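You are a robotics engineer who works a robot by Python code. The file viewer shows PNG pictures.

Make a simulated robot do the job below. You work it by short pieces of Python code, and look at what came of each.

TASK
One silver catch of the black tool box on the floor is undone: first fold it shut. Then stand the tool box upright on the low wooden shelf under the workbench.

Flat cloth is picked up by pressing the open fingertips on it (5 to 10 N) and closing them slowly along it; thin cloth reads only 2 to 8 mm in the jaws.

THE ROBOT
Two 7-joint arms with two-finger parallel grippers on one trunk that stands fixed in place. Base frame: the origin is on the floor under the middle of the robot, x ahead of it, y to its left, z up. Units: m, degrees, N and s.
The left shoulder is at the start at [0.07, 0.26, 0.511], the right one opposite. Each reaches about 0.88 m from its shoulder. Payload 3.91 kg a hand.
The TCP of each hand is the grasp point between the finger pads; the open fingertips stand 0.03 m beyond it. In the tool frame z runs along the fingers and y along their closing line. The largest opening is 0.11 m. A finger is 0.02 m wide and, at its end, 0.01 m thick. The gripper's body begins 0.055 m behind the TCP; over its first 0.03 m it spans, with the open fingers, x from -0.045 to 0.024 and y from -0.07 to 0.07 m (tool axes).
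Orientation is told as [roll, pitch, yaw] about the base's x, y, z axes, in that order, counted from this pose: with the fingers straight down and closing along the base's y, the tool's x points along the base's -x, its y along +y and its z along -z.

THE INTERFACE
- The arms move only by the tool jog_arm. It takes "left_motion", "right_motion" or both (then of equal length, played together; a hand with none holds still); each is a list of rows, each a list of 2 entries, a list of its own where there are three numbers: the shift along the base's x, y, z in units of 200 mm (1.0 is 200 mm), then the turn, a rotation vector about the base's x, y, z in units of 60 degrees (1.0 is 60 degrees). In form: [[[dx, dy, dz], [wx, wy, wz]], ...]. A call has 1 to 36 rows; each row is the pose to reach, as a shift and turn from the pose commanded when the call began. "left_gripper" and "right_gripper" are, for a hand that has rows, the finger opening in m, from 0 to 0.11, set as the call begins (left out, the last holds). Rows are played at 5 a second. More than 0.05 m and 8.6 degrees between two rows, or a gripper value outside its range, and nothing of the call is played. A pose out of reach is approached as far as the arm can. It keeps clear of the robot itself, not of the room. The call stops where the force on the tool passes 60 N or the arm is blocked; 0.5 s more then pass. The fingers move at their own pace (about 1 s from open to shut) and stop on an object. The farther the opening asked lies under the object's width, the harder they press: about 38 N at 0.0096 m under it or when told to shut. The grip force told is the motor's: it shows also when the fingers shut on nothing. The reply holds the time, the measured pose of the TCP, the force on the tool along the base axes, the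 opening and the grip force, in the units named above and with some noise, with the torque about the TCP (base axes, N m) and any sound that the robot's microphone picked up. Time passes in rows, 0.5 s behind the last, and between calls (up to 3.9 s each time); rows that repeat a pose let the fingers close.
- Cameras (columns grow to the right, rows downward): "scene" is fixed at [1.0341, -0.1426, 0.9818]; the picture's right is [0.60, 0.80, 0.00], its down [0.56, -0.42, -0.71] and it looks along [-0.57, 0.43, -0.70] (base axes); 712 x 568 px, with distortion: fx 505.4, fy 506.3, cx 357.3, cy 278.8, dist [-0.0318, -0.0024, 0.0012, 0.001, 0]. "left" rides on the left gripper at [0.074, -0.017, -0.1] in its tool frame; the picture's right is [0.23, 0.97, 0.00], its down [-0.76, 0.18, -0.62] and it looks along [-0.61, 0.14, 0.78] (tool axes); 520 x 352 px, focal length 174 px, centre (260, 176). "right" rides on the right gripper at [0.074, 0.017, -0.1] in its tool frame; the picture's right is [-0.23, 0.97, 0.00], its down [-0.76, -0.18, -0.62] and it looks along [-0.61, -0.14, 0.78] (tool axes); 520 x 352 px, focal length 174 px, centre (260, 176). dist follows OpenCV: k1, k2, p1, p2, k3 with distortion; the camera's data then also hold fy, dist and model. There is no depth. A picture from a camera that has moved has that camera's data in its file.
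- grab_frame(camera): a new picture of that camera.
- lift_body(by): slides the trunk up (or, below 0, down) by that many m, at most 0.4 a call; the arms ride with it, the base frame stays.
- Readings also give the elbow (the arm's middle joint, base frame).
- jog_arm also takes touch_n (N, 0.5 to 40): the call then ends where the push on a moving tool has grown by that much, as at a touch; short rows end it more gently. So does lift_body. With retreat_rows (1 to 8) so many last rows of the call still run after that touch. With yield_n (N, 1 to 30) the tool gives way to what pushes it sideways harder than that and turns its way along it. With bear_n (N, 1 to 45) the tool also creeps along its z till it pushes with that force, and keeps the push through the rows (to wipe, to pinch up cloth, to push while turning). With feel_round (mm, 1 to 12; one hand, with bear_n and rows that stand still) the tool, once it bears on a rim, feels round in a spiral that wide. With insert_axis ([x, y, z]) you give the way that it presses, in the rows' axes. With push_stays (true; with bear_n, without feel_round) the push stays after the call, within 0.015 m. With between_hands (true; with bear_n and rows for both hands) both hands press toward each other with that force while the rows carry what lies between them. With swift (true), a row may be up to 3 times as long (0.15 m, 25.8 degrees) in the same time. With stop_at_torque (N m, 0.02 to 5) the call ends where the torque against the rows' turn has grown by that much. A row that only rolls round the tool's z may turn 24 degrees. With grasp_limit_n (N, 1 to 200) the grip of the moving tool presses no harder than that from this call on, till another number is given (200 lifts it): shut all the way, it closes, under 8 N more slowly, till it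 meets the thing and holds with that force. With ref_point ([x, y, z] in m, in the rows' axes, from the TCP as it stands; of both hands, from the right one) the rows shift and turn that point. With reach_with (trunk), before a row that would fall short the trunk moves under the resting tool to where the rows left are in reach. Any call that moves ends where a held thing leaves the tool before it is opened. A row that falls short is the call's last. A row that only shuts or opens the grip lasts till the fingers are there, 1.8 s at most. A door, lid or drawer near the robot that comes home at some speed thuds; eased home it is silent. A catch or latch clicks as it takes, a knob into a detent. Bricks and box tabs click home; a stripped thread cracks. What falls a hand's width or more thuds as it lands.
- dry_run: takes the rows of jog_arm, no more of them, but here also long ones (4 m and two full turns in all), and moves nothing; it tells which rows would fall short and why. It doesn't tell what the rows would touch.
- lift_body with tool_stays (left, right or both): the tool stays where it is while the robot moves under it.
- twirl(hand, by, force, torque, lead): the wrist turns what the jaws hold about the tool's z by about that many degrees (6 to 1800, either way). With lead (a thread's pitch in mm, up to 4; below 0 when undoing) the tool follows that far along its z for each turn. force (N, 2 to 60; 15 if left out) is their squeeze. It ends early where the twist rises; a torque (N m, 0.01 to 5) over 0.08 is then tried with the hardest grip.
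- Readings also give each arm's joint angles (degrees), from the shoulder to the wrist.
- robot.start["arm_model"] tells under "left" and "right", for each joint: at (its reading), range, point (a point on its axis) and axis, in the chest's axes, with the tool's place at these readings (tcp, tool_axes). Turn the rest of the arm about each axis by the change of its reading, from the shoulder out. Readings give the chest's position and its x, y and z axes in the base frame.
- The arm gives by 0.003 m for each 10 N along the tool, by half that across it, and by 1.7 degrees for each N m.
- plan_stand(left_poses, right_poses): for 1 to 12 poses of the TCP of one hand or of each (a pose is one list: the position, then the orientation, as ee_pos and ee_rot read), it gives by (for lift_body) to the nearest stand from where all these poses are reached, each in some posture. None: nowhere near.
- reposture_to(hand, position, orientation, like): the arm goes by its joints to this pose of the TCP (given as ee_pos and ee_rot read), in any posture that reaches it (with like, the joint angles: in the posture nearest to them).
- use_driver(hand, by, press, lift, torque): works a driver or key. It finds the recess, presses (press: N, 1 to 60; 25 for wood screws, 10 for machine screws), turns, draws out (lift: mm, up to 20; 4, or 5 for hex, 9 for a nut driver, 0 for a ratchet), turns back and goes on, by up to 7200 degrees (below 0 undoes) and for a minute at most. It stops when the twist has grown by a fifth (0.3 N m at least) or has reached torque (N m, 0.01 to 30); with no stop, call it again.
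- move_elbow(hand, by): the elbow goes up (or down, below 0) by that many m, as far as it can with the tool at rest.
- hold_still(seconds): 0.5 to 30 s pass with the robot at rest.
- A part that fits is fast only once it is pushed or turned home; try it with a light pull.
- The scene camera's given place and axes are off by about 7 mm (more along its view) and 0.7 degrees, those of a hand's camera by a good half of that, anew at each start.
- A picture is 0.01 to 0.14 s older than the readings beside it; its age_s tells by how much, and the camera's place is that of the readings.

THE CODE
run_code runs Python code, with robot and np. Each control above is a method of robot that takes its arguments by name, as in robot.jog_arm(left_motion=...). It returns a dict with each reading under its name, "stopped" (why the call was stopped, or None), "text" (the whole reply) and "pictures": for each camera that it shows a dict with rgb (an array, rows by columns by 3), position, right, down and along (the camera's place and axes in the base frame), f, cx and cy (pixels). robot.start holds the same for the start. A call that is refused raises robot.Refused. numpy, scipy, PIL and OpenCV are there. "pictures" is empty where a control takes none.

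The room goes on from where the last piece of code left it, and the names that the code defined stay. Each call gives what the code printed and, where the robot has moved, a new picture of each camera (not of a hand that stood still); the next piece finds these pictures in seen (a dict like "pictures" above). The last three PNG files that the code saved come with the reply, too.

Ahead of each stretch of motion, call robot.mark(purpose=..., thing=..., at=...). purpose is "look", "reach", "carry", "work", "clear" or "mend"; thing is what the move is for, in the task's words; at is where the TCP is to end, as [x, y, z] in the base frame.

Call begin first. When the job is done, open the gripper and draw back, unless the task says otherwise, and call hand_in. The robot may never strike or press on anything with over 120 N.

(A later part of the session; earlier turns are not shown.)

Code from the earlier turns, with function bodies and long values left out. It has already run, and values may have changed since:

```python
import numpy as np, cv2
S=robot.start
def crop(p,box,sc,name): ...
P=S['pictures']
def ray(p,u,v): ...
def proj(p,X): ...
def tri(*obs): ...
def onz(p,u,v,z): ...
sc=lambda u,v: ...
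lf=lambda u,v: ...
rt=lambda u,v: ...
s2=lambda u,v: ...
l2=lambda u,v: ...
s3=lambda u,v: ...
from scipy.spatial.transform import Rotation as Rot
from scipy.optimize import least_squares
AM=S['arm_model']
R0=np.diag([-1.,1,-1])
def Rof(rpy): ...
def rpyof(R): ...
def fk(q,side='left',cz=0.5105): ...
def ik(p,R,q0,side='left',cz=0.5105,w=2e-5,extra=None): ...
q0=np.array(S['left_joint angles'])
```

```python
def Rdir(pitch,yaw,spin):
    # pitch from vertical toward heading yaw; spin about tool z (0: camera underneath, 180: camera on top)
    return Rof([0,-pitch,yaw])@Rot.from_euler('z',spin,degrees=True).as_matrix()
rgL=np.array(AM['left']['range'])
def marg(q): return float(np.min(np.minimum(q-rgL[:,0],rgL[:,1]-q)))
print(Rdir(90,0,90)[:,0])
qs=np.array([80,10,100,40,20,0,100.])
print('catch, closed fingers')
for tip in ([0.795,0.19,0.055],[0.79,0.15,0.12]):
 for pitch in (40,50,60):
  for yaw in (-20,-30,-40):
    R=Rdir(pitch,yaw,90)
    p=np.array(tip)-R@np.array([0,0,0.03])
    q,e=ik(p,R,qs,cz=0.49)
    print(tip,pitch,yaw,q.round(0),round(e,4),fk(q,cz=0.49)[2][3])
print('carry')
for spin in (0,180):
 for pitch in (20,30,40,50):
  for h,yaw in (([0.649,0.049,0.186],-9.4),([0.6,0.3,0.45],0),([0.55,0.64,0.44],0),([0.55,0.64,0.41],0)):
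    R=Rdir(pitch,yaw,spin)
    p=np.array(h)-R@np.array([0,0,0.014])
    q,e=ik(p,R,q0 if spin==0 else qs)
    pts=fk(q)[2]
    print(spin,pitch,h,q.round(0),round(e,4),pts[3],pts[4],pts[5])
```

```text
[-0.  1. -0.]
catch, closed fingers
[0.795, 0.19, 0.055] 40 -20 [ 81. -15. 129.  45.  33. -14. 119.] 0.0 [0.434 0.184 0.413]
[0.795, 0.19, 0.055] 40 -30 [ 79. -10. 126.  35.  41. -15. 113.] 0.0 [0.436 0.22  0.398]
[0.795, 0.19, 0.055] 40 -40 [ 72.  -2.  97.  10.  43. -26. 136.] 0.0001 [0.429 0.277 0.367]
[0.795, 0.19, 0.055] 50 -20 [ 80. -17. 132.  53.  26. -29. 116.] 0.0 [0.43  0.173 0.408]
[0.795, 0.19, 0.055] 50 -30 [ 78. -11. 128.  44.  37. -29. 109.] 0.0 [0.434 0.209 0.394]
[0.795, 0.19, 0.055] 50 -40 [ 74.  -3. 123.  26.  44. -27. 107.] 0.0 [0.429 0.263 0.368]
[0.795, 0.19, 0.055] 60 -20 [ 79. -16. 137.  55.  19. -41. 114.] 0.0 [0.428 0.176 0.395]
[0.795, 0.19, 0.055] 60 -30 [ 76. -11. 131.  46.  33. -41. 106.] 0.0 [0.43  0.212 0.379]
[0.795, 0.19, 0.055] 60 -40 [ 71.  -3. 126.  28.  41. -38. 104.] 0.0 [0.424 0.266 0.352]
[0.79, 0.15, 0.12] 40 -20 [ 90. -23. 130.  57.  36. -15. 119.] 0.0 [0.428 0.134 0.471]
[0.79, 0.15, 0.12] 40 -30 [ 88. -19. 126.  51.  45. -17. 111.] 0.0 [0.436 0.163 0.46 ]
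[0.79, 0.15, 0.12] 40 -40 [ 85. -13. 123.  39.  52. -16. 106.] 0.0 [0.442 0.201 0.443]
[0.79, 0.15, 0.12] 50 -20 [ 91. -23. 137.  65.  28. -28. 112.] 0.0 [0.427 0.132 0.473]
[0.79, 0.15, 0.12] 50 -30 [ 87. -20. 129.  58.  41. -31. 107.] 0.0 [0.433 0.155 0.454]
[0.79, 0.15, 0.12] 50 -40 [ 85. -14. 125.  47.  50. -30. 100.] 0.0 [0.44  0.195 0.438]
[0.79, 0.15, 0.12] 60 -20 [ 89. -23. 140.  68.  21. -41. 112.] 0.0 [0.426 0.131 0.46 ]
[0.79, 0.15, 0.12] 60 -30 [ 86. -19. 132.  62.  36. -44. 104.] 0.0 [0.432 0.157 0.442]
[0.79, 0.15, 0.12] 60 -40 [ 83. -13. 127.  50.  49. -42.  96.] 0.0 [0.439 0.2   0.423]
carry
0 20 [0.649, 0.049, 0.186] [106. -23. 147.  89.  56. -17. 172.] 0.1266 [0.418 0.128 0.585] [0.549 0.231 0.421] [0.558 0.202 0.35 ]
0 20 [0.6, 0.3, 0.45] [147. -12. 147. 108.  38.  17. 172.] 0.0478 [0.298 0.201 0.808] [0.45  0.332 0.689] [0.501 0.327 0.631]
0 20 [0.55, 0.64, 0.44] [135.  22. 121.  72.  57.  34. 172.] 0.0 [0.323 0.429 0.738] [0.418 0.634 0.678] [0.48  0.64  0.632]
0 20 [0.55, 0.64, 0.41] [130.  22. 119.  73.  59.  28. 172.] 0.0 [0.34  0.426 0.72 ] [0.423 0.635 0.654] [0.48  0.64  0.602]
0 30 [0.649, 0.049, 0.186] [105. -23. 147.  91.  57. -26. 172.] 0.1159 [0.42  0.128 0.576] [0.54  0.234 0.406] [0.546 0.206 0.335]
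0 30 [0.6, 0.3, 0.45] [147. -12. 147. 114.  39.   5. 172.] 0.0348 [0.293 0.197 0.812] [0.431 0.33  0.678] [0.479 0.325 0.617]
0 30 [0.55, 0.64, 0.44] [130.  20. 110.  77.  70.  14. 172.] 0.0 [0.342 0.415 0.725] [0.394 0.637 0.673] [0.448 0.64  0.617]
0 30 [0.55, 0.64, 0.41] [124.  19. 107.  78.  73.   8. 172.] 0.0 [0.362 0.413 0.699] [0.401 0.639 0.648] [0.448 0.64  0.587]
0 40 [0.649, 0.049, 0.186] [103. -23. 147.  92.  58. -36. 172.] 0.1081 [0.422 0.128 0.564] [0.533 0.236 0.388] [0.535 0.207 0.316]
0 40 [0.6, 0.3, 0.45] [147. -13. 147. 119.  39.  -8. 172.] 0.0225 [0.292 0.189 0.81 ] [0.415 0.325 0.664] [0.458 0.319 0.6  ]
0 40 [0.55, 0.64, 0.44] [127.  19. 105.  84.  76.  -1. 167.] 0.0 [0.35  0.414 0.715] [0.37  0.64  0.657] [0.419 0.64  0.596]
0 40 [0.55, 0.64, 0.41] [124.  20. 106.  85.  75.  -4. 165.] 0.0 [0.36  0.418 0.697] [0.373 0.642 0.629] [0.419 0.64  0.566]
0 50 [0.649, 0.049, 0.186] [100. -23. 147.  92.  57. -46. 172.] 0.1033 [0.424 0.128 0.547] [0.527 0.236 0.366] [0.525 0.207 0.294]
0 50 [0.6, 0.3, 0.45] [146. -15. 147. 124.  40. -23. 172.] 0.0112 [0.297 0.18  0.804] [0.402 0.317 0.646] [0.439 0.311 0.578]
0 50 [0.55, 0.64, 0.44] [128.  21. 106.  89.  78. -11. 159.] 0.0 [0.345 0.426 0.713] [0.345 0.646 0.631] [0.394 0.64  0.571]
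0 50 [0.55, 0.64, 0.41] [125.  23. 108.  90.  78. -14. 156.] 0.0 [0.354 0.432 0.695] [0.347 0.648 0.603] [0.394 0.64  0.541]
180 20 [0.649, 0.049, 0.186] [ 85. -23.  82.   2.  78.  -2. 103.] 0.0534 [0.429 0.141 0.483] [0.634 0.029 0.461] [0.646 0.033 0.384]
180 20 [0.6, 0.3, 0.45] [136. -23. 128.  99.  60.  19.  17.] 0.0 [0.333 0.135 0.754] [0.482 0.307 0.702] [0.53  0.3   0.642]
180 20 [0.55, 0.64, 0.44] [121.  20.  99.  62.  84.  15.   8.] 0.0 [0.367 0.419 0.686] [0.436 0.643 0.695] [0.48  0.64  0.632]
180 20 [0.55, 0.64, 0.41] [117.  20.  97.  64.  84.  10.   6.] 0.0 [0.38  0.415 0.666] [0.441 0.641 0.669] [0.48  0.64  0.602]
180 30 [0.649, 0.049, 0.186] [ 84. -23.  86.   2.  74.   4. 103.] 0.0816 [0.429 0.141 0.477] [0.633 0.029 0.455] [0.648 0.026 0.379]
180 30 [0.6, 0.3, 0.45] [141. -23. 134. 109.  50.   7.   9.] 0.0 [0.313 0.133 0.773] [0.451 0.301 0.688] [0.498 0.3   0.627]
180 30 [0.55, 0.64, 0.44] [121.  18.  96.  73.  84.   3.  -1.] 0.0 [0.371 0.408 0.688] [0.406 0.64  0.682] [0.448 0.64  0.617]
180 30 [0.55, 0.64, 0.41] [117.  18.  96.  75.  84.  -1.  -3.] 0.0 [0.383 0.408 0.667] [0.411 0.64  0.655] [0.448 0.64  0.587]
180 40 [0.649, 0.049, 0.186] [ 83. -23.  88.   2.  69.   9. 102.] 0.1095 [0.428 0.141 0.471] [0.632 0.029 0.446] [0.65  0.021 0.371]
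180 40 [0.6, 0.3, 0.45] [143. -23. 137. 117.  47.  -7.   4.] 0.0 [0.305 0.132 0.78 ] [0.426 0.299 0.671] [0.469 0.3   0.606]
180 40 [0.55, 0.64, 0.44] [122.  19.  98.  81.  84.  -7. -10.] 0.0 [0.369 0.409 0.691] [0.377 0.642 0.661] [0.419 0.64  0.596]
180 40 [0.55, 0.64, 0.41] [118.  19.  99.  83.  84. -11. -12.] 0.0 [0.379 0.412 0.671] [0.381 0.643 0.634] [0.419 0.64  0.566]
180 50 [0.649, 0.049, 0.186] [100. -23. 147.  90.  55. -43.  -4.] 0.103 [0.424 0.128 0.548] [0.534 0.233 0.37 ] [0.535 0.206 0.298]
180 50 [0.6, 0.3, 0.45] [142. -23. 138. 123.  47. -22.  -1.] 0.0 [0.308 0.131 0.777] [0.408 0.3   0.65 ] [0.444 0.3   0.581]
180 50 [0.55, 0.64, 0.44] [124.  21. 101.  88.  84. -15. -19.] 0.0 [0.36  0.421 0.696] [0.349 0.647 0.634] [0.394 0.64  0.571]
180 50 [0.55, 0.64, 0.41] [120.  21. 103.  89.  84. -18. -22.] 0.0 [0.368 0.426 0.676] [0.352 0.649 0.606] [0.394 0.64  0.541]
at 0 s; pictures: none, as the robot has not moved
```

```python
def fam(p,R,cz=0.5105,q3s=range(-145,146,15),show=True):
    out=[]
    for q3 in q3s:
        best=None
        for seed in ([70,20,q3,70,0,-20,100],[70,20,q3,70,0,-20,-100],[40,10,q3,80,0,-60,0]):
            q,e=ik(p,R,np.array(seed,float),cz=cz,w=1e-6,extra=lambda q,pts:[0.01*(q[2]-q3)])
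            if best is None or e<best[1]: best=(q,e)
            if e<5e-4: break
        if best[1]<5e-4:
            pts=fk(best[0],cz=cz)[2]; out.append(best[0])
            if show: print('   ',best[0].round(0),'elb',pts[3],'w5',pts[4])
    return out
import time;t=time.time()
for pitch in (40,):
  for h,yaw in (([0.649,0.049,0.186],-9.4),([0.62,0.25,0.45],0),([0.6,0.45,0.45],0),([0.6,0.64,0.43],0)):
    R=Rdir(pitch,yaw,0);p=np.array(h)-R@np.array([0,0,0.014])
    print(pitch,h,yaw);fam(p,R)
for spin in (0,90):
  for tip in ([0.795,0.19,0.055],[0.79,0.15,0.12]):
    R=Rdir(50,-30,spin);p=np.array(tip)-R@np.array([0,-0.06*(spin==0),0.03])
    print('catch',spin,tip);fam(p,R,cz=0.49)
print(time.time()-t)
```

```text
15.  111.  -66.  -10.  164.] elb [0.333 0.454 0.703] w5 [0.45  0.254 0.673]
    [ 119.   37. -100.  110.  -77.  -14.  162.] elb [0.351 0.465 0.663] w5 [0.454 0.256 0.675]
40 [0.6, 0.45, 0.45] 0
    [ 148.   55. -145.  107.  -49.   -1.  137.] elb [0.214 0.56  0.694] w5 [0.42  0.451 0.666]
    [ 140.   60. -130.  106.  -58.   -4.  134.] elb [0.221 0.574 0.66 ] w5 [0.422 0.454 0.668]
    [ 131.   62. -115.  106.  -66.   -6.  132.] elb [0.23  0.582 0.631] w5 [0.424 0.456 0.669]
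    [ 121.   64. -100.  105.  -73.   -8.  130.] elb [0.24  0.586 0.606] w5 [0.425 0.459 0.67 ]
    [111.  64. -85. 104. -80. -11. 129.] elb [0.25  0.587 0.582] w5 [0.427 0.462 0.671]
    [137.  -4. 125. 107.  55.  -3. 170.] elb [0.341 0.259 0.776] w5 [0.422 0.451 0.668]
    [146.   4. 140. 108.  37.   1. 165.] elb [0.302 0.305 0.808] w5 [0.418 0.45  0.665]
40 [0.6, 0.64, 0.43] 0
    [ 145.   67. -145.   79.  -50.   13.  103.] elb [0.184 0.603 0.628] w5 [0.417 0.623 0.642]
    [ 136.   70. -130.   77.  -57.    9.   99.] elb [0.188 0.608 0.606] w5 [0.418 0.628 0.644]
    [ 127.   72. -115.   76.  -63.    6.   95.] elb [0.193 0.611 0.588] w5 [0.419 0.632 0.645]
    [ 118.   73. -100.   74.  -68.    2.   92.] elb [0.198 0.612 0.572] w5 [0.419 0.637 0.646]
    [108.  73. -85.  73. -73.  -1.  90.] elb [0.205 0.612 0.557] w5 [0.419 0.642 0.646]
    [ 98.  72. -70.  71. -77.  -6.  87.] elb [0.212 0.611 0.542] w5 [0.419 0.648 0.645]
    [ 89.  70. -55.  70. -82. -11.  85.] elb [0.221 0.608 0.527] w5 [0.419 0.654 0.644]
    [134.  24. 125.  78.  55.  11. 166.] elb [0.324 0.439 0.729] w5 [0.409 0.636 0.636]
    [143.  31. 140.  81.  35.  18. 153.] elb [0.279 0.472 0.747] w5 [0.405 0.629 0.629]
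catch 0 [0.795, 0.19, 0.055]
    [  74.   15. -145.   30.   13.   15.  125.] elb [0.42  0.338 0.365] w5 [0.615 0.344 0.236]
    [  73.   17. -130.   31.    4.   16.  111.] elb [0.417 0.346 0.363] w5 [0.615 0.34  0.239]
    [  71.   18. -115.   31.   -5.   16.   96.] elb [0.413 0.351 0.356] w5 [0.618 0.337 0.243]
    [  68.   18. -100.   29.  -14.   15.   82.] elb [0.41  0.35  0.348] w5 [0.621 0.337 0.247]
    [ 66.  17. -85.  26. -22.  13.  68.] elb [0.409 0.344 0.34 ] w5 [0.625 0.34  0.25 ]
    [ 64.  15. -70.  21. -29.  10.  54.] elb [0.41  0.332 0.337] w5 [0.627 0.344 0.252]
    [ 58.   9.   5.  12. -33. -25. -13.] elb [0.404 0.32  0.321] w5 [0.611 0.357 0.217]
    [ 54.   5.  20.  21. -29. -36. -25.] elb [0.393 0.307 0.295] w5 [0.605 0.347 0.206]
    [ 53.   1.  35.  27. -21. -44. -42.] elb [0.388 0.283 0.283] w5 [0.602 0.33  0.201]
    [ 55.  -4.  50.  31.  -8. -50. -63.] elb [0.391 0.255 0.287] w5 [0.604 0.309 0.208]
    [ 59.  -7.  65.  31.   7. -50. -87.] elb [0.402 0.24  0.307] w5 [0.614 0.295 0.226]
    [  64.   -7.   80.   27.   20.  -45. -108.] elb [0.414 0.246 0.331] w5 [0.626 0.297 0.244]
    [  68.   -4.   95.   22.   28.  -37. -124.] elb [0.421 0.266 0.347] w5 [0.633 0.308 0.256]
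    [  70.    1.  110.   14.   33.  -26. -137.] elb [0.421 0.296 0.349] w5 [0.635 0.325 0.261]
catch 0 [0.79, 0.15, 0.12]
    [  88.   17. -145.   52.    6.    5.  124.] elb [0.436 0.353 0.45 ] w5 [0.618 0.312 0.308]
    [  84.   20. -130.   52.   -3.    5.  112.] elb [0.429 0.37  0.434] w5 [0.618 0.311 0.309]
    [  80.   23. -115.   51.  -11.    4.  100.] elb [0.422 0.381 0.415] w5 [0.62  0.312 0.311]
    [  75.   24. -100.   50.  -19.    2.   88.] elb [0.415 0.386 0.394] w5 [0.622 0.314 0.311]
    [ 70.  24. -85.  49. -26.  -2.  77.] elb [0.408 0.386 0.373] w5 [0.623 0.318 0.311]
    [ 66.  23. -70.  47. -32.  -6.  65.] elb [0.402 0.381 0.353] w5 [0.625 0.323 0.308]
    [ 62.  21. -55.  45. -37. -12.  54.] elb [0.397 0.373 0.333] w5 [0.625 0.329 0.303]
    [ 58.  18. -40.  44. -41. -18.  42.] elb [0.392 0.36  0.315] w5 [0.624 0.335 0.295]
    [ 54.  15. -25.  43. -42. -26.  30.] elb [0.387 0.344 0.299] w5 [0.62  0.338 0.284]
    [ 52.  11. -10.  43. -42. -35.  18.] elb [0.382 0.324 0.283] w5 [0.615 0.336 0.27 ]
    [ 50.   5.   5.  45. -39. -44.   3.] elb [0.377 0.298 0.27 ] w5 [0.609 0.328 0.257]
    [ 49.  -1.  20.  47. -33. -53. -15.] elb [0.373 0.263 0.262] w5 [0.602 0.31  0.246]
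    [ 50.  -9.  35.  50. -18. -60. -39.] elb [0.374 0.218 0.266] w5 [0.598 0.281 0.247]
    [ 55. -16.  50.  52.   5. -62. -71.] elb [0.385 0.178 0.294] w5 [0.605 0.251 0.268]
    [ 63. -19.  65.  50.  23. -58. -98.] elb [0.402 0.165 0.333] w5 [0.62  0.242 0.295]
    [  70.  -18.   80.   47.   34.  -51. -118.] elb [0.417 0.169 0.367] w5 [0.631 0.249 0.314]
    [  75.  -17.   95.   44.   40.  -43. -133.] elb [0.429 0.182 0.393] w5 [0.638 0.263 0.326]
    [  80.  -14.  110.   43.   42.  -35. -147.] elb [0.437 0.198 0.414] w5 [0.641 0.278 0.331]
    [  84.  -10.  125.   43.   43.  -27. -160.] elb [0.442 0.217 0.431] w5 [0.64  0.292 0.331]
    [  87.   -7.  140.   44.   41.  -19. -172.] elb [0.446 0.236 0.445] w5 [0.637 0.303 0.327]
catch 90 [0.795, 0.19, 0.055]
    [  81.   16. -145.   50.   10.    0.   32.] elb [0.43  0.344 0.405] w5 [0.597 0.304 0.246]
    [  77.   19. -130.   50.    2.    1.   20.] elb [0.422 0.362 0.39 ] w5 [0.597 0.303 0.246]
    [  73.   22. -115.   50.   -6.    1.    8.] elb [0.413 0.373 0.372] w5 [0.597 0.303 0.246]
    [  68.   23. -100.   50.  -13.   -1.   -4.] elb [0.403 0.379 0.353] w5 [0.598 0.305 0.246]
    [ 64.  23. -85.  49. -20.  -3. -16.] elb [0.394 0.38  0.332] w5 [0.599 0.308 0.245]
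    [ 59.  22. -70.  47. -26.  -7. -28.] elb [0.385 0.375 0.312] w5 [0.6   0.312 0.243]
    [ 55.  20. -55.  46. -31. -11. -39.] elb [0.377 0.366 0.294] w5 [0.599 0.317 0.238]
    [ 51.  17. -40.  45. -34. -17. -52.] elb [0.37  0.353 0.276] w5 [0.597 0.321 0.231]
    [ 48.  13. -25.  44. -36. -24. -64.] elb [0.363 0.335 0.261] w5 [0.593 0.322 0.221]
    [ 45.   9. -10.  44. -37. -31. -77.] elb [0.357 0.314 0.247] w5 [0.588 0.32  0.209]
    [ 43.   4.   5.  45. -35. -39. -92.] elb [0.351 0.287 0.237] w5 [0.581 0.311 0.198]
    [  43.   -3.   20.   46.  -29.  -47. -109.] elb [0.348 0.254 0.232] w5 [0.575 0.295 0.19 ]
    [  44.  -10.   35.   49.  -20.  -53. -131.] elb [0.35  0.215 0.238] w5 [0.572 0.272 0.19 ]
    [  48.  -16.   50.   50.   -4.  -57. -156.] elb [0.36  0.178 0.259] w5 [0.577 0.248 0.204]
    [ 62. -20.  80.  48.  23. -51. 158.] elb [0.396 0.158 0.324] w5 [0.602 0.237 0.245]
    [ 68. -19.  95.  46.  31. -45. 140.] elb [0.411 0.168 0.352] w5 [0.611 0.247 0.258]
    [ 73. -16. 110.  45.  35. -38. 125.] elb [0.423 0.185 0.374] w5 [0.617 0.261 0.266]
    [ 77. -12. 125.  44.  37. -31. 111.] elb [0.432 0.204 0.391] w5 [0.618 0.275 0.268]
    [ 80.  -8. 140.  44.  36. -23.  98.] elb [0.438 0.226 0.404] w5 [0.617 0.288 0.266]
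catch 90 [0.79, 0.15, 0.12]
    [  91.   15. -145.   64.    4.   -6.   35.] elb [0.44  0.341 0.471] w5 [0.599 0.268 0.315]
    [  87.   20. -130.   64.   -4.   -6.   24.] elb [0.432 0.365 0.448] w5 [0.598 0.269 0.314]
    [  81.   23. -115.   63.  -12.   -7.   13.] elb [0.423 0.381 0.422] w5 [0.599 0.271 0.313]
    [  75.   25. -100.   62.  -19.   -9.    2.] elb [0.414 0.389 0.394] w5 [0.6   0.274 0.311]
    [ 69.  25. -85.  61. -26. -12.  -9.] elb [0.404 0.391 0.366] w5 [0.601 0.278 0.308]
    [ 63.  24. -70.  60. -31. -17. -19.] elb [0.394 0.386 0.338] w5 [0.601 0.283 0.304]
    [ 57.  21. -55.  59. -36. -22. -30.] elb [0.384 0.375 0.31 ] w5 [0.601 0.288 0.297]
    [ 52.  18. -40.  59. -39. -28. -42.] elb [0.374 0.358 0.285] w5 [0.599 0.292 0.287]
    [ 48.  13. -25.  58. -41. -35. -54.] elb [0.365 0.333 0.262] w5 [0.595 0.293 0.275]
    [ 45.   7. -10.  58. -41. -43. -68.] elb [0.356 0.302 0.244] w5 [0.589 0.289 0.26 ]
    [ 42.  -0.   5.  59. -38. -51. -85.] elb [0.348 0.262 0.232] w5 [0.581 0.277 0.247]
    [  42.   -9.   20.   61.  -28.  -59. -107.] elb [0.342 0.211 0.23 ] w5 [0.573 0.253 0.238]
    [  45.  -19.   35.   63.   -8.  -64. -138.] elb [0.344 0.154 0.25 ] w5 [0.57  0.217 0.247]
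    [ 86. -21. 125.  58.  41. -33. 110.] elb [0.431 0.149 0.449] w5 [0.616 0.234 0.334]
    [ 91. -16. 140.  59.  38. -26.  98.] elb [0.439 0.174 0.47 ] w5 [0.614 0.246 0.332]
8.338985204696655
at 0 s; pictures: none, as the robot has not moved
```

```python
def Rg(pitch,yaw,roll,spin=0):
    # roll about the handle's axis (+: fingers point toward +y side), pitch along the handle
    return Rot.from_euler('z',yaw,degrees=True).as_matrix()@Rot.from_euler('x',roll,degrees=True).as_matrix()@Rdir(pitch,0,spin)
h=np.array([0.649,0.049,0.186])
for pitch,roll,spin in ((40,0,0),(40,0,180),(20,0,0),(0,0,0),(0,0,180),(30,-20,180),(30,-20,0)):
    R=Rg(pitch,-9.4,roll,spin);p=h-R@np.array([0,0,0.014])
    print(pitch,roll,spin);fam(p,R,cz=0.49,q3s=range(-145,146,20))
```

```text
40 0 0
    [ 101.    5. -125.   93.  -46.  -30.  166.] elb [0.446 0.271 0.543] w5 [0.507 0.082 0.418]
    [  89.   12. -105.   91.  -59.  -38.  154.] elb [0.447 0.307 0.478] w5 [0.517 0.092 0.417]
    [ 77.  14. -85.  89. -69. -47. 144.] elb [0.437 0.32  0.412] w5 [0.527 0.103 0.412]
    [ 66.  12. -65.  87. -78. -58. 133.] elb [0.418 0.312 0.349] w5 [0.535 0.116 0.403]
    [ 55.   7. -45.  86. -84. -70. 121.] elb [0.393 0.285 0.292] w5 [0.541 0.13  0.387]
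    [ 34.  -3. -25.  95. -25. -88.  43.] elb [0.305 0.229 0.193] w5 [0.484 0.13  0.307]
40 0 180
    [ 110.   -5. -145.   94.  -31.  -24.   -2.] elb [0.431 0.209 0.596] w5 [0.498 0.075 0.417]
    [ 101.    5. -125.   93.  -46.  -30.  -14.] elb [0.446 0.271 0.543] w5 [0.507 0.082 0.418]
    [  89.   12. -105.   91.  -59.  -38.  -26.] elb [0.447 0.306 0.478] w5 [0.517 0.092 0.417]
    [ 77.  14. -85.  89. -69. -47. -36.] elb [0.437 0.319 0.412] w5 [0.527 0.103 0.412]
    [ 66.  12. -65.  87. -78. -58. -47.] elb [0.418 0.312 0.348] w5 [0.535 0.116 0.403]
    [ 55.   7. -45.  86. -84. -70. -59.] elb [0.393 0.285 0.292] w5 [0.541 0.13  0.387]
    [  34.   -3.  -25.   95.  -25.  -88. -137.] elb [0.305 0.229 0.194] w5 [0.484 0.13  0.307]
20 0 0
    [ 103.    1. -125.   78.  -51.    1.  160.] elb [0.444 0.243 0.555] w5 [0.553 0.065 0.45 ]
    [  93.    5. -105.   74.  -66.  -10.  149.] elb [0.449 0.266 0.503] w5 [0.567 0.07  0.454]
    [ 83.   6. -85.  70. -79. -23. 140.] elb [0.447 0.272 0.45 ] w5 [0.581 0.08  0.453]
    [  50.   -7.  -45.   73.   69. -110.  -33.] elb [0.369 0.191 0.267] w5 [0.526 0.029 0.332]
    [  41.  -10.  -25.   82.   13. -105.    5.] elb [0.336 0.182 0.231] w5 [0.519 0.077 0.333]
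    [  41.  -16.   -5.   80.  -38. -106.   39.] elb [0.333 0.153 0.238] w5 [0.541 0.114 0.338]
    [  48.  -22.   15.   68.  -83. -113.   70.] elb [0.354 0.124 0.278] w5 [0.579 0.129 0.34 ]
0 0 0
    [ 104.  -12. -145.   54.  -44.   42.  158.] elb [0.433 0.166 0.552] w5 [0.599 0.038 0.448]
    [  96.  -10. -125.   41.  -69.   31.  136.] elb [0.437 0.167 0.512] w5 [0.616 0.027 0.457]
    [  90.  -13. -105.   22.  -84.   14.  117.] elb [0.431 0.143 0.481] w5 [0.638 0.034 0.465]
    [  52.  -17.   -5.   60.  -16. -115.   22.] elb [0.372 0.144 0.292] w5 [0.589 0.086 0.357]
0 0 180
    [ 104.  -12. -145.   54.  -44.   42.  -22.] elb [0.433 0.166 0.552] w5 [0.599 0.038 0.448]
    [  96.  -10. -125.   41.  -69.   31.  -44.] elb [0.437 0.167 0.512] w5 [0.616 0.027 0.457]
    [  90.  -13. -105.   22.  -84.   14.  -63.] elb [0.431 0.143 0.481] w5 [0.638 0.034 0.465]
    [  52.  -17.   -5.   60.  -16. -115. -158.] elb [0.372 0.144 0.292] w5 [0.589 0.086 0.357]
30 -20 180
    [ 109.    7. -145.   92.  -12.   -8.   -8.] elb [0.436 0.286 0.587] w5 [0.534 0.156 0.419]
    [ 100.   15. -125.   91.  -29.  -12.  -19.] elb [0.439 0.335 0.537] w5 [0.538 0.159 0.419]
    [  89.   20. -105.   89.  -43.  -17.  -30.] elb [0.435 0.362 0.479] w5 [0.544 0.164 0.418]
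    [ 78.  21. -85.  87. -55. -23. -39.] elb [0.427 0.369 0.42 ] w5 [0.551 0.171 0.415]
    [ 68.  19. -65.  85. -67. -32. -48.] elb [0.414 0.358 0.363] w5 [0.558 0.179 0.408]
    [ 58.  14. -45.  82. -77. -43. -57.] elb [0.398 0.329 0.312] w5 [0.565 0.188 0.397]
    [ 33. -20.  -5.  91.  25. -95. 163.] elb [0.288 0.128 0.209] w5 [0.493 0.099 0.319]
30 -20 0
    [ 109.    7. -145.   92.  -12.   -8.  172.] elb [0.436 0.286 0.587] w5 [0.534 0.156 0.419]
    [ 100.   15. -125.   91.  -29.  -12.  161.] elb [0.439 0.335 0.537] w5 [0.538 0.159 0.419]
    [  89.   20. -105.   89.  -43.  -17.  150.] elb [0.435 0.362 0.479] w5 [0.544 0.164 0.418]
    [ 78.  21. -85.  87. -55. -23. 141.] elb [0.427 0.369 0.42 ] w5 [0.551 0.171 0.415]
    [ 68.  19. -65.  85. -67. -32. 132.] elb [0.414 0.358 0.363] w5 [0.558 0.179 0.408]
    [ 58.  14. -45.  82. -77. -43. 123.] elb [0.398 0.329 0.312] w5 [0.565 0.188 0.397]
    [ 33. -20.  -5.  91.  26. -95. -17.] elb [0.288 0.128 0.209] w5 [0.493 0.099 0.319]
at 0 s; pictures: none, as the robot has not moved
```

```python
from scipy.interpolate import CubicSpline, PchipInterpolator
from scipy.spatial.transform import RotationSpline, Slerp
cmd={'p':np.array(S['left_ee_pos']),'R':Rof(S['left_ee_rot'])}
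last=S
def path(wps,step=0.035,ang=6.5,p0=None,Rs=None,ease=True,nmin=2):
    p0=cmd['p'] if p0 is None else p0; Rs=cmd['R'] if Rs is None else Rs
    ps=np.array([p0]+[w[0] for w in wps]);rs=Rot.from_matrix(np.array([Rs]+[w[1] for w in wps]))
    d=[max(np.linalg.norm(ps[i+1]-ps[i])/step,np.degrees((rs[i+1]*rs[i].inv()).magnitude())/ang,1e-3) for i in range(len(wps))]
    T=np.r_[0,np.cumsum(d)]
    fp=PchipInterpolator(T,ps);fr=Slerp(T,rs)
    n=max(nmin,int(np.ceil(T[-1]))+(2 if ease else 0))
    w=np.ones(n)
    if ease and n>=5: w[0]=w[-1]=0.35;w[1]=w[-2]=0.75
    s=np.minimum(np.cumsum(w)/w.sum()*T[-1],T[-1])
    return [(fp(x),fr(x).as_matrix()) for x in s]
def rows(pl,p0=None,Rs=None):
    p0=cmd['p'] if p0 is None else p0; Rs=cmd['R'] if Rs is None else Rs
    return [[((p-p0)/0.2).tolist(),(Rot.from_matrix(R@Rs.T).as_rotvec(degrees=True)/60).tolist()] for p,R in pl]
def rep(r):
    print('\n'.join(l for l in r['text'].split('\n') if not l.startswith(('right_','chest axes'))))
def go(pl,**kw):
    global last
    r=robot.jog_arm(left_motion=rows(pl),**kw);last=r
    if r['stopped'] is None: cmd['p'],cmd['R']=pl[-1]
    else: cmd['p'],cmd['R']=np.array(r['left_ee_pos']),Rof(r['left_ee_rot'])
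    rep(r);print('aim',pl[-1][0].round(4),rpyof(pl[-1][1]));return r
def simq(pl,q,cz=0.5105,every=2):
    for i,(p,R) in enumerate(pl):
        q,e=ik(p,R,np.array(q,float),cz=cz)
        if i%every==0 or i==len(pl)-1:
            pts=fk(q,cz=cz)[2];print(i,p,q.round(0),round(e,4),pts[3],pts[4])
    return q
Rc=Rdir(55,-36,90)
tipP=lambda tip,R:np.array(tip)-R@np.array([0,0,0.03])
pl=path([(tipP([0.70,0.255,0.15],Rc),Rc)])
print(len(pl));q=simq(pl,q0)
print(robot.dry_run(left_motion=rows(pl))['text'])
pl2=pl+[(tipP(t,Rc),Rc) for t in ([0.75,0.22,0.06],[0.79,0.19,0.045],[0.79,0.185,0.09],[0.785,0.15,0.11])]
print(robot.dry_run(left_motion=rows(pl2))['text'])
```

```text
23
0 [0.432 0.417 0.441] [122. -18.  92. 115.  83.  29. 169.] 0.0 [0.385 0.175 0.704] [0.39  0.409 0.698]
2 [0.453 0.405 0.418] [119. -21.  93. 118.  82.  21. 160.] 0.0 [0.391 0.156 0.685] [0.398 0.39  0.676]
4 [0.476 0.391 0.392] [118. -23.  98. 120.  77.  11. 150.] 0.0 [0.391 0.141 0.675] [0.406 0.373 0.648]
6 [0.5   0.377 0.365] [121. -23. 110. 122.  68.   1. 139.] 0.0 [0.384 0.139 0.687] [0.413 0.361 0.618]
8 [0.524 0.362 0.339] [118. -23. 115. 122.  66.  -9. 129.] 0.0 [0.392 0.138 0.67 ] [0.424 0.354 0.586]
10 [0.548 0.348 0.313] [115. -22. 118. 120.  67. -19. 119.] 0.0 [0.403 0.141 0.648] [0.436 0.353 0.552]
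12 [0.572 0.334 0.287] [111. -21. 121. 117.  68. -28. 108.] 0.0 [0.415 0.15  0.623] [0.451 0.355 0.517]
14 [0.596 0.32  0.26 ] [106. -19. 123. 112.  69. -35.  98.] 0.0 [0.427 0.163 0.597] [0.468 0.361 0.48 ]
16 [0.619 0.306 0.234] [102. -16. 125. 105.  71. -41.  87.] 0.0 [0.436 0.179 0.568] [0.488 0.369 0.442]
18 [0.643 0.291 0.208] [ 97. -14. 126.  95.  73. -44.  77.] 0.0 [0.443 0.196 0.535] [0.512 0.378 0.405]
20 [0.667 0.277 0.182] [ 91. -11. 126.  84.  73. -46.  70.] 0.0 [0.447 0.215 0.501] [0.539 0.385 0.368]
22 [0.68  0.269 0.167] [ 88.  -9. 126.  76.  73. -46.  67.] 0.0 [0.447 0.227 0.481] [0.555 0.387 0.349]
every row is in reach
every row is in reach
at 0 s; pictures: scene
```

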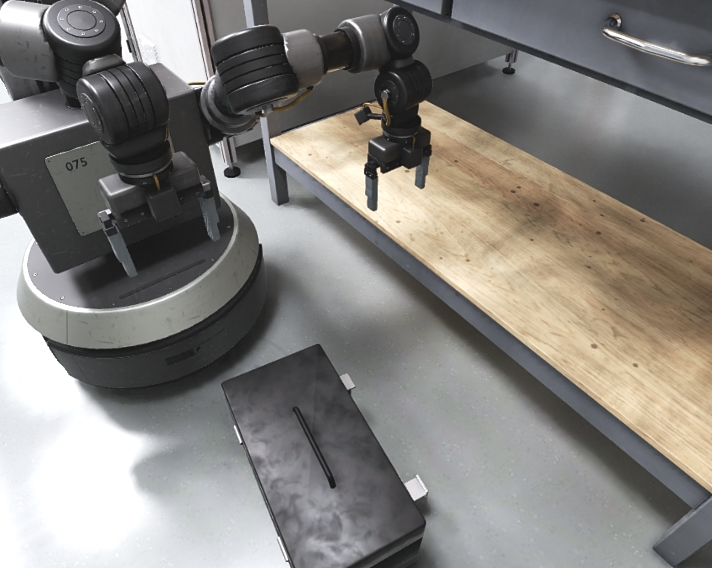

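```python
robot.mark(purpose='reach',thing='undone silver catch',at=pl[-1][0].tolist())
r=go(pl,left_gripper=0.0)
P1=r['pictures']
crop(P1['left'],(0,0,520,352),2.4,'a.png')
```

```text
clock: 5.9
left_ee_pos: [0.6775, 0.2675, 0.1684]
left_ee_rot: [55.1, 0.1, -125.9]
left_wrist_force: [0.0, -0.4, 0.9]
left_moment: [0.01, -0.01, -0.02]
left_finger_gap: 0.0
left_finger_force: 29.4
left_joint angles: [90.7, -6.8, 132.3, 77.7, 70.6, -42.3, 63.0]
left_elbow: [0.4487, 0.2369, 0.4979]
left joints allow a turn about the tool's z of: [240.0, -110.0]
trunk travel left (down, up): [-0.021, 0.919]
chest position: [-0.0, 0.0002, 0.5108]
aim [0.68  0.269 0.167] [  55.    0. -126.]
Traceback (most recent call last):
  File "code9", line 5, in <module>
    crop(P1['left'],(0,0,520,352),2.4,'a.png')
         ~~^^^^^^^^
KeyError: 'left'
at 6 s; pictures: scene, left
```

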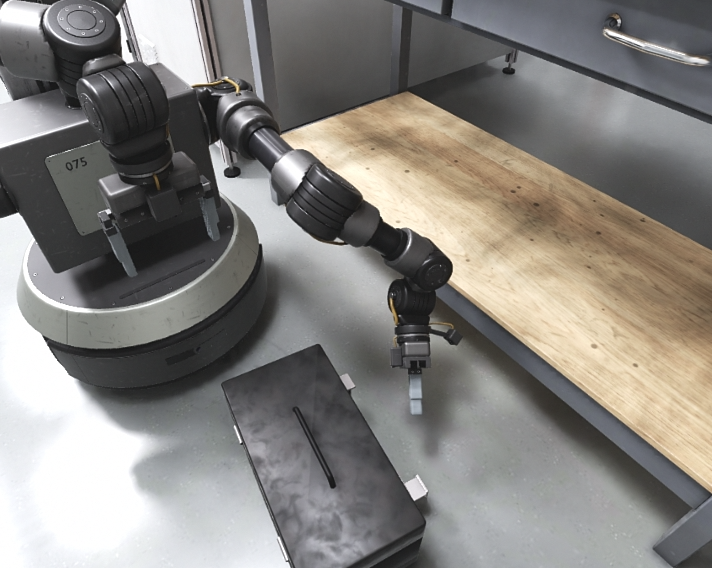

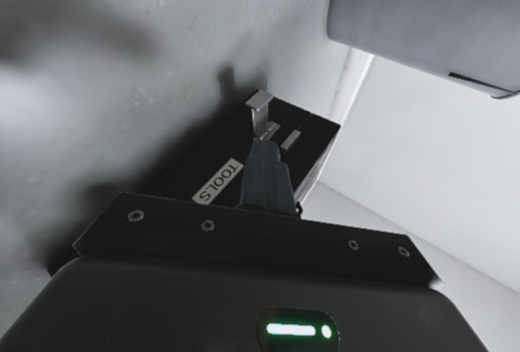

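```python
P1=dict(seen)
def avg(cam,n=4):
    L=[robot.grab_frame(camera=cam)['pictures'][cam] for _ in range(n)]
    p=dict(L[-1]);p['rgb']=np.mean([l['rgb'] for l in L],0).astype(np.uint8)
    for k in ('position','right','down','along'): p[k]=np.mean([l[k] for l in L],0)
    return p
P1={c:avg(c) for c in ('left','scene')}
def cropg(p,box,sc,name,g=0.6):
    q=dict(p);q['rgb']=(255*(p['rgb']/255.)**g).astype(np.uint8);crop(q,box,sc,name)
cropg(P1['left'],(225,75,325,175),10,'a.png')
cropg(P1['scene'],(370,300,490,520),5,'b.png',0.8)
cropg(P1['left'],(0,0,520,352),2.4,'c.png')
print(P1['left']['position'])
```

```text
[0.647 0.381 0.21 ]
at 6 s; pictures: a.png, b.png, c.png
```

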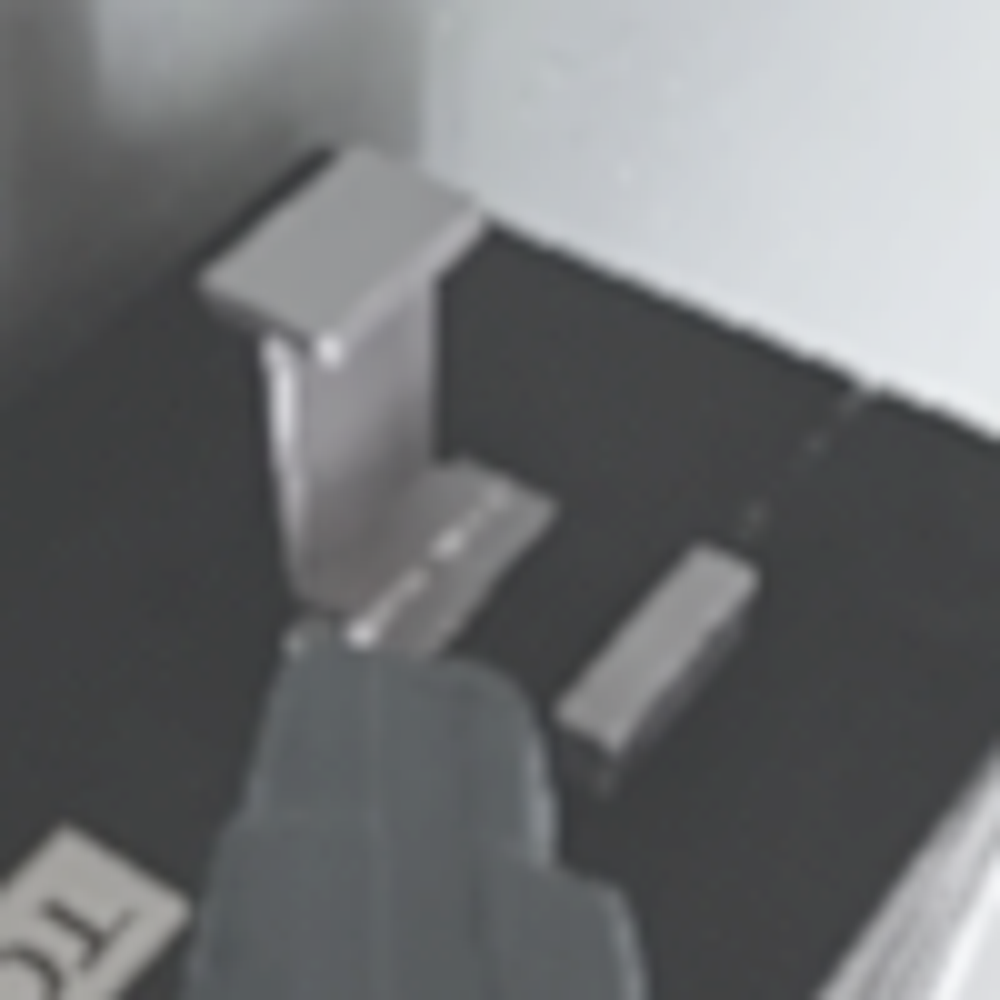

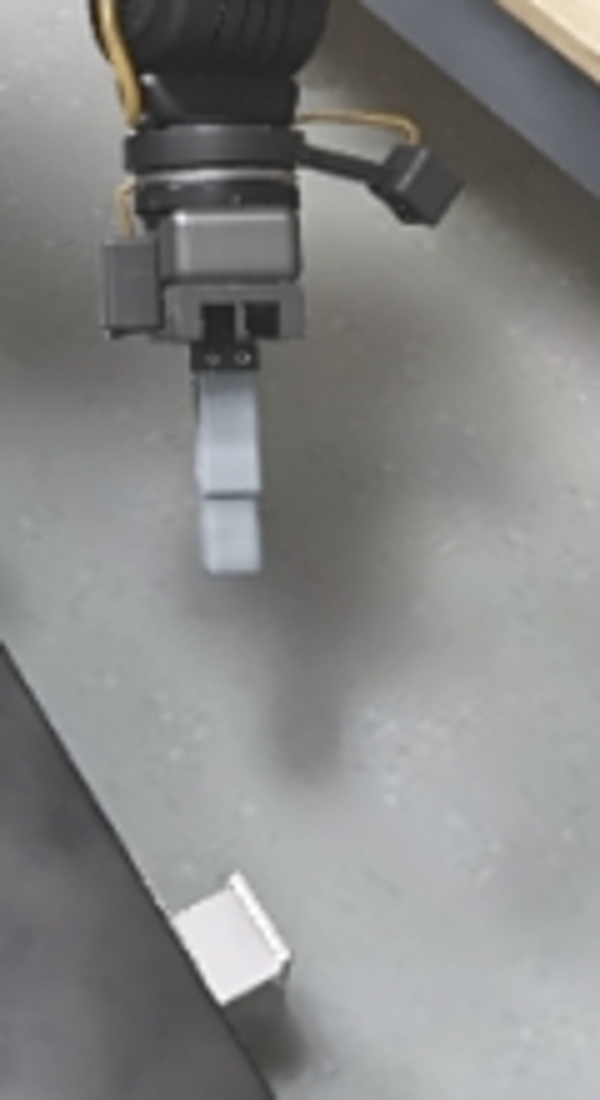

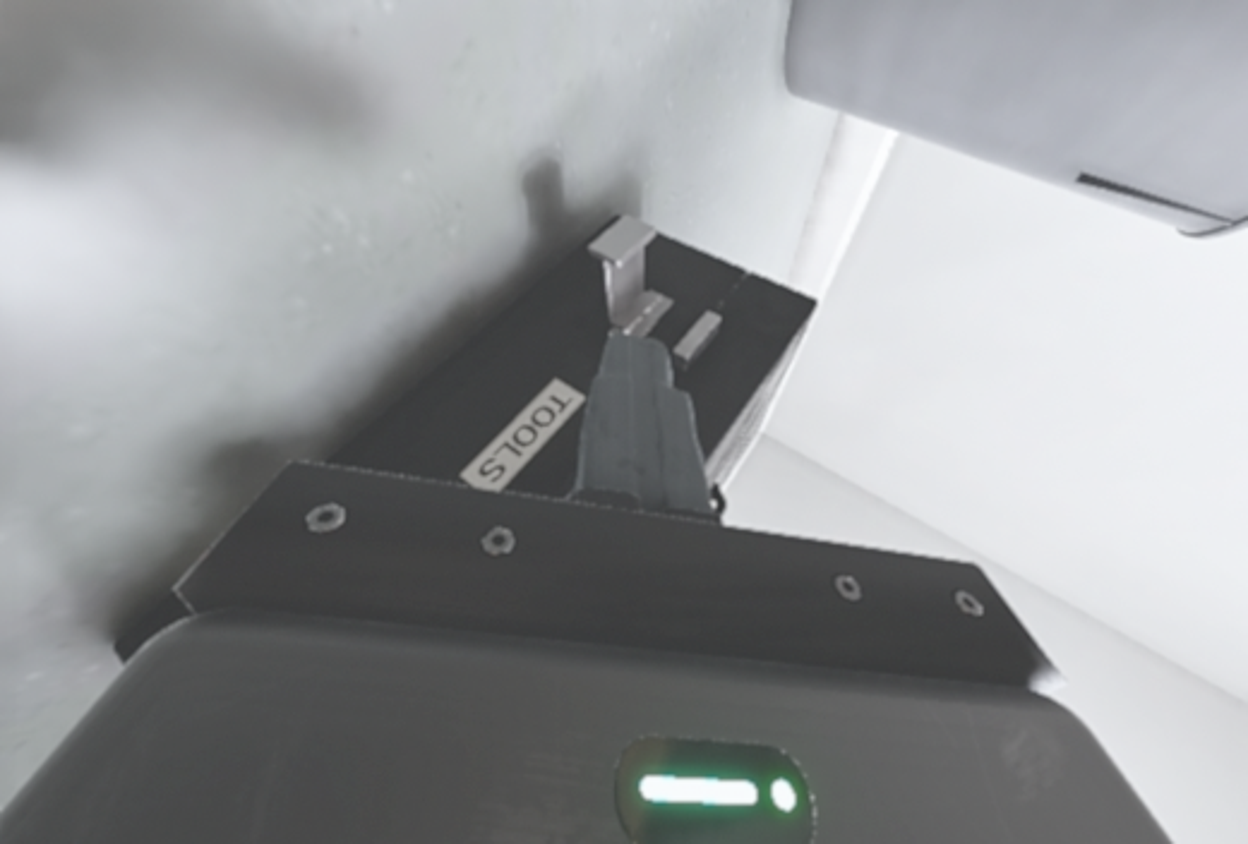

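```python
l1=lambda u,v:(P1['left'],225+u/10-.5,75+v/10-.5)
l1b=lambda u,v:(P1['left'],u/2.4-.5,v/2.4-.5)
s4=lambda u,v:(P['scene'],395+u/20-.5,465+v/20-.5)
s5=lambda u,v:(P['scene'],370+u/5-.5,300+v/5-.5)
for k in P: P[k]['name']=k
for k in P1: P1[k]['name']=k
def adj(p,d):
    B=np.array([p['right'],p['down'],p['along']]).T
    B2=B@Rot.from_rotvec(d[3:]).as_matrix()
    q={k:v for k,v in p.items()};q['position']=np.array(p['position'])+B@d[:3];q['right'],q['down'],q['along']=B2.T
    return q
R1=Rof(last['left_ee_rot']);p1=np.array(P1['left']['position'])-R1@np.array([0.074,-0.017,-0.1]);print(p1,last['left_ee_pos'])
r=robot.grab_frame(camera='left');print(r['text'])
p1=np.array(r.get('left_ee_pos',last['left_ee_pos']))
free={'k%d'%i:[s2(*a),l2(*b)] for i,(a,b) in enumerate(zip([(680,459),(692,449),(735,491),(723,576),(570,624),(403,532)],[(1151,338),(1183,340),(1072,409),(898,452),(754,385),(848,88)]))}
free.update(hookn=[s4(445,185),l1(325,335)],hookf=[s4(660,505),l1(480,205)],
  cn=[sc(588,213),lf(726,505),rt(697,295)],cf=[sc(622,266),lf(724,575),rt(680,372)],
  hn=[sc(381,355),lf(362,562),rt(415,472)],hf=[sc(520,622),lf(415,778),rt(397,735)])
boxobs=[((-1,1,1),sc(478,93)),((-1,-1,1),sc(83,254)),((1,1,1),sc(905,810)),((-1,1,1),lf(620,357)),((1,-1,1),lf(283,862)),((-1,1,0),lf(785,303)),
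 ((-1,1,1),rt(702,123)),((-1,-1,1),rt(180,160)),((1,1,1),rt(542,882)),((1,-1,1),rt(215,896)),((1,1,1),l1b(818,301)),((-1,1,0),l1b(112,648))]
fixed=[(p1+R1@np.array([-0.01,0.0,0.03]),s5(205,572)),(p1+R1@np.array([0.01,0.0,0.03]),s5(260,572)),(p1+R1@np.array([0.01,0,0.03]),l1(380,648))]
names=['scene','left','right']
def unpack(x): return {n:x[6*i:6*i+6] for i,n in enumerate(names)},x[18:24],x[24:].reshape(-1,3)
def res(x):
    D,b,F=unpack(x);r=[]
    def e(X,o): return (proj(adj(o[0],D[o[0]['name']]),X)[0]-np.array(o[1:]))/0.6
    for X,k in zip(F,free):
        for o in free[k]: r+=list(e(X,o))
    Rb=Rot.from_euler('z',b[2]).as_matrix()
    for s,o in boxobs: r+=list(e(np.array([b[0],b[1],0])+Rb@(np.array(s)*[b[3]/2,b[4]/2,b[5]]),o))
    for X,o in fixed: r+=list(e(X,o)*0.6)
    for n in names:
        k=1 if n=='scene' else .55
        r+=list(D[n][:3]/(k*np.array([.005,.005,.008])))+list(D[n][3:]/(k*np.radians(.5)))
    return np.array(r)
x0=np.r_[np.zeros(18),[.648,.05,-.16,.4,.205,.165],np.ravel([tri(*free[k])[0] for k in free])]
sol=least_squares(res,x0,loss='soft_l1',x_scale=0.01)
D,b,F=unpack(sol.x);np.set_printoptions(precision=4)
print(D,b,np.degrees(b[2]));print(res(sol.x).round(1))
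Rb=Rot.from_euler('z',b[2]).as_matrix();cb=np.array([b[0],b[1],0])
tob=lambda X:Rb.T@(np.array(X)-cb); fromb=lambda X:Rb@np.array(X)+cb
for X,k in zip(F,free): print(k,X,tob(X))
A=lambda o:(adj(o[0],D[o[0]['name']]),o[1],o[2])
def onb(o,ax,val):
    oo,d=ray(*A(o));oo=tob(oo);d=Rb.T@d;return oo+d*(val-oo[ax])/d[ax]
un=tob(F[6])[0];uf=tob(F[7])[0]
for n,uv in dict(tabbot=(200,280),hooktop=(325,335),hookin=(330,365),plateend_lo=(265,340),plateend_up=(295,355),root_lo=(290,590),root_up=(312,595),keeper_lo=(558,715),keeper_up=(612,752),keeper_root=(605,795)).items(): print(n,onb(l1(*uv),0,un))
for n,uv in dict(tabbot=(355,147),hooktop=(480,205),root_up=(435,465),keeper_lo=(700,545),keeper_up=(758,575)).items(): print('far',n,onb(l1(*uv),0,uf))
```

```text
[0.678 0.267 0.167] [0.6775, 0.2675, 0.1684]
taken
{'scene': array([ 0.0008, -0.0102,  0.0011,  0.0043,  0.0094,  0.0108]), 'left': array([-0.0013,  0.0012,  0.0021, -0.0008,  0.0007,  0.0039]), 'right': array([ 0.0014,  0.0011, -0.008 , -0.0001,  0.0048,  0.0004])} [ 0.6451  0.0571 -0.1691  0.3972  0.2054  0.177 ] -9.69103442556938
[-0.1  0.3  0.1  0.1  0.  -0.  -0.  -0.  -0.1  0.2  0.1  0.1  0.1 -0.1 -0.1 -0.1 -0.2  0.1  0.2  0.1  0.8 -0.2 -0.3 -0.3  1.3  0.2 -0.2  0.6  0.5  0.1 -0.1
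  0.3 -0.2  0.3 -0.1  1.1  0.1 -1.5  0.3  0.1 -0.3 -0.9  0.3  0.5  0.3  0.1 -0.2 -1.8  0.4  1.6 -0.4  0.1  0.2  0.8  0.2 -0.6 -1.5  0.3 -0.1 -0.8 -0.4 -0.1
  0.1  0.5  0.5  0.4 -0.3 -0.5  0.2  0.3 -1.  -0.2  0.1  0.  -0.2  0.1 -0.1 -0.2 -0.5 -1.2  0.  -0.6 -0.3 -0.9  2.4  0.4  0.2 -2.   0.1  0.5  1.1  1.2 -0.5
  0.4  0.5 -0.2  0.1  0.8  0.5  0.4 -1.8 -0.   1.   0.1]
k0 [0.4115 0.8374 0.2476] [-0.3616  0.7299  0.2476]
k1 [0.4071 0.8626 0.2482] [-0.3702  0.754   0.2482]
k2 [0.4832 0.8395 0.2463] [-0.2913  0.744   0.2463]
k3 [0.5633 0.7198 0.2462] [-0.1921  0.6395  0.2462]
k4 [0.5223 0.5523 0.2467] [-0.2044  0.4674  0.2467]
k5 [0.3268 0.5217 0.2468] [-0.392   0.4044  0.2468]
hookn [0.7667 0.2018 0.0843] [0.0955 0.1631 0.0843]
hookf [0.8003 0.1959 0.0857] [0.1297 0.163  0.0857]
cn [0.5388 0.2091 0.1393] [-0.1303  0.1319  0.1393]
cf [0.575  0.2039 0.1402] [-0.0937  0.1329  0.1402]
hn [0.5753 0.0685 0.1936] [-0.0707 -0.0006  0.1936]
hf [0.7131 0.0462 0.1941] [0.0688 0.0006 0.1941]
tabbot [0.0955 0.1633 0.0631]
hooktop [0.0955 0.1638 0.0846]
hookin [0.0955 0.1592 0.0851]
plateend_lo [0.0955 0.1583 0.0738]
plateend_up [0.0955 0.1581 0.079 ]
root_lo [0.0955 0.1101 0.0735]
root_up [0.0955 0.1116 0.0781]
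keeper_lo [0.0955 0.1139 0.1247]
keeper_up [0.0955 0.1121 0.1343]
keeper_root [0.0955 0.1015 0.1341]
far tabbot [0.1297 0.1642 0.0641]
far hooktop [0.1297 0.1633 0.0858]
far root_up [0.1297 0.1124 0.0778]
far keeper_lo [0.1297 0.1219 0.1274]
far keeper_up [0.1297 0.1215 0.1375]
at 6 s; pictures: none, as the robot has not moved
```

```python
def Cpose(u,n,z): return (fromb([u,n,z])-Rc@np.array([-0.01,0.01,0.03]),Rc)
print(Rb.T@Rc)
pl=path([Cpose(0.072,0.172,0.06),Cpose(0.108,0.147,0.040)],step=0.022)
arc=[Cpose(0.108,*c) for c in [(0.151,0.072),(0.146,0.092),(0.137,0.107),(0.128,0.115),(0.119,0.118)]]
t=robot.dry_run(left_motion=rows(pl+arc))['text'];print(t)
q=simq(pl+arc,last['left_joint angles'])
if t.startswith('every row'):
    robot.mark(purpose='reach',thing='undone silver catch',at=pl[-1][0].tolist())
    r=go(pl)
    P2={c:avg(c) for c in ('left','scene')}
    for k in P2:P2[k]['name']=k
    cropg(P2['left'],(200,70,360,210),7,'a.png')
    cropg(P2['scene'],(370,400,490,540),7,'b.png',0.8)
```

```text
[[ 0.4432  0.5142  0.7343]
 [ 0.8964 -0.2542 -0.3631]
 [-0.      0.8192 -0.5736]]
every row is in reach
0 [0.6819 0.2693 0.1591] [ 90.  -6. 133.  75.  69. -42.  64.] 0.0 [0.4484 0.242  0.4873] [0.5527 0.3908 0.3396]
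2 [0.6933 0.2644 0.1228] [ 85.  -5. 135.  68.  62. -41.  69.] 0.0 [0.4459 0.2494 0.4587] [0.5618 0.3821 0.3046]
4 [0.7103 0.2526 0.0894] [ 81.  -4. 138.  59.  54. -39.  76.] 0.0 [0.4408 0.256  0.4298] [0.5733 0.3668 0.2718]
6 [0.7302 0.2373 0.0653] [ 77.  -3. 141.  48.  47. -34.  82.] 0.0 [0.4337 0.2628 0.4022] [0.5855 0.3499 0.2466]
8 [0.7527 0.2149 0.0511] [ 73.  -1. 143.  35.  41. -28.  89.] 0.0 [0.4238 0.269  0.3735] [0.5984 0.3278 0.229 ]
10 [0.7583 0.2137 0.081 ] [ 77.  -3. 142.  41.  43. -29.  87.] 0.0 [0.4342 0.2582 0.4035] [0.6057 0.3266 0.2597]
12 [0.756  0.1999 0.116 ] [ 83.  -7. 142.  51.  46. -31.  85.] 0.0 [0.4426 0.2335 0.443 ] [0.6065 0.3126 0.2959]
14 [0.7529 0.1821 0.127 ] [ 86. -10. 142.  56.  45. -32.  85.] 0.0 [0.4432 0.2158 0.4577] [0.6045 0.2945 0.3073]
clock: 8.3
left_ee_pos: [0.7559, 0.2088, 0.0484]
left_ee_rot: [55.0, 0.0, -125.9]
left_wrist_force: [-0.3, 0.2, 0.2]
left_moment: [-0.02, 0.0, -0.02]
left_finger_gap: 0.0
left_finger_force: 29.2
left_joint angles: [69.9, -6.6, 126.1, 34.8, 36.6, -37.0, 105.9]
left_elbow: [0.4195, 0.2427, 0.3626]
left joints allow a turn about the tool's z of: [360.0, -80.0]
trunk travel left (down, up): [-0.021, 0.919]
chest position: [-0.0005, 0.0007, 0.5119]
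aim [0.7576 0.2097 0.049 ] [  55.   -0. -126.]
at 8 s; pictures: scene, left, a.png, b.png
```

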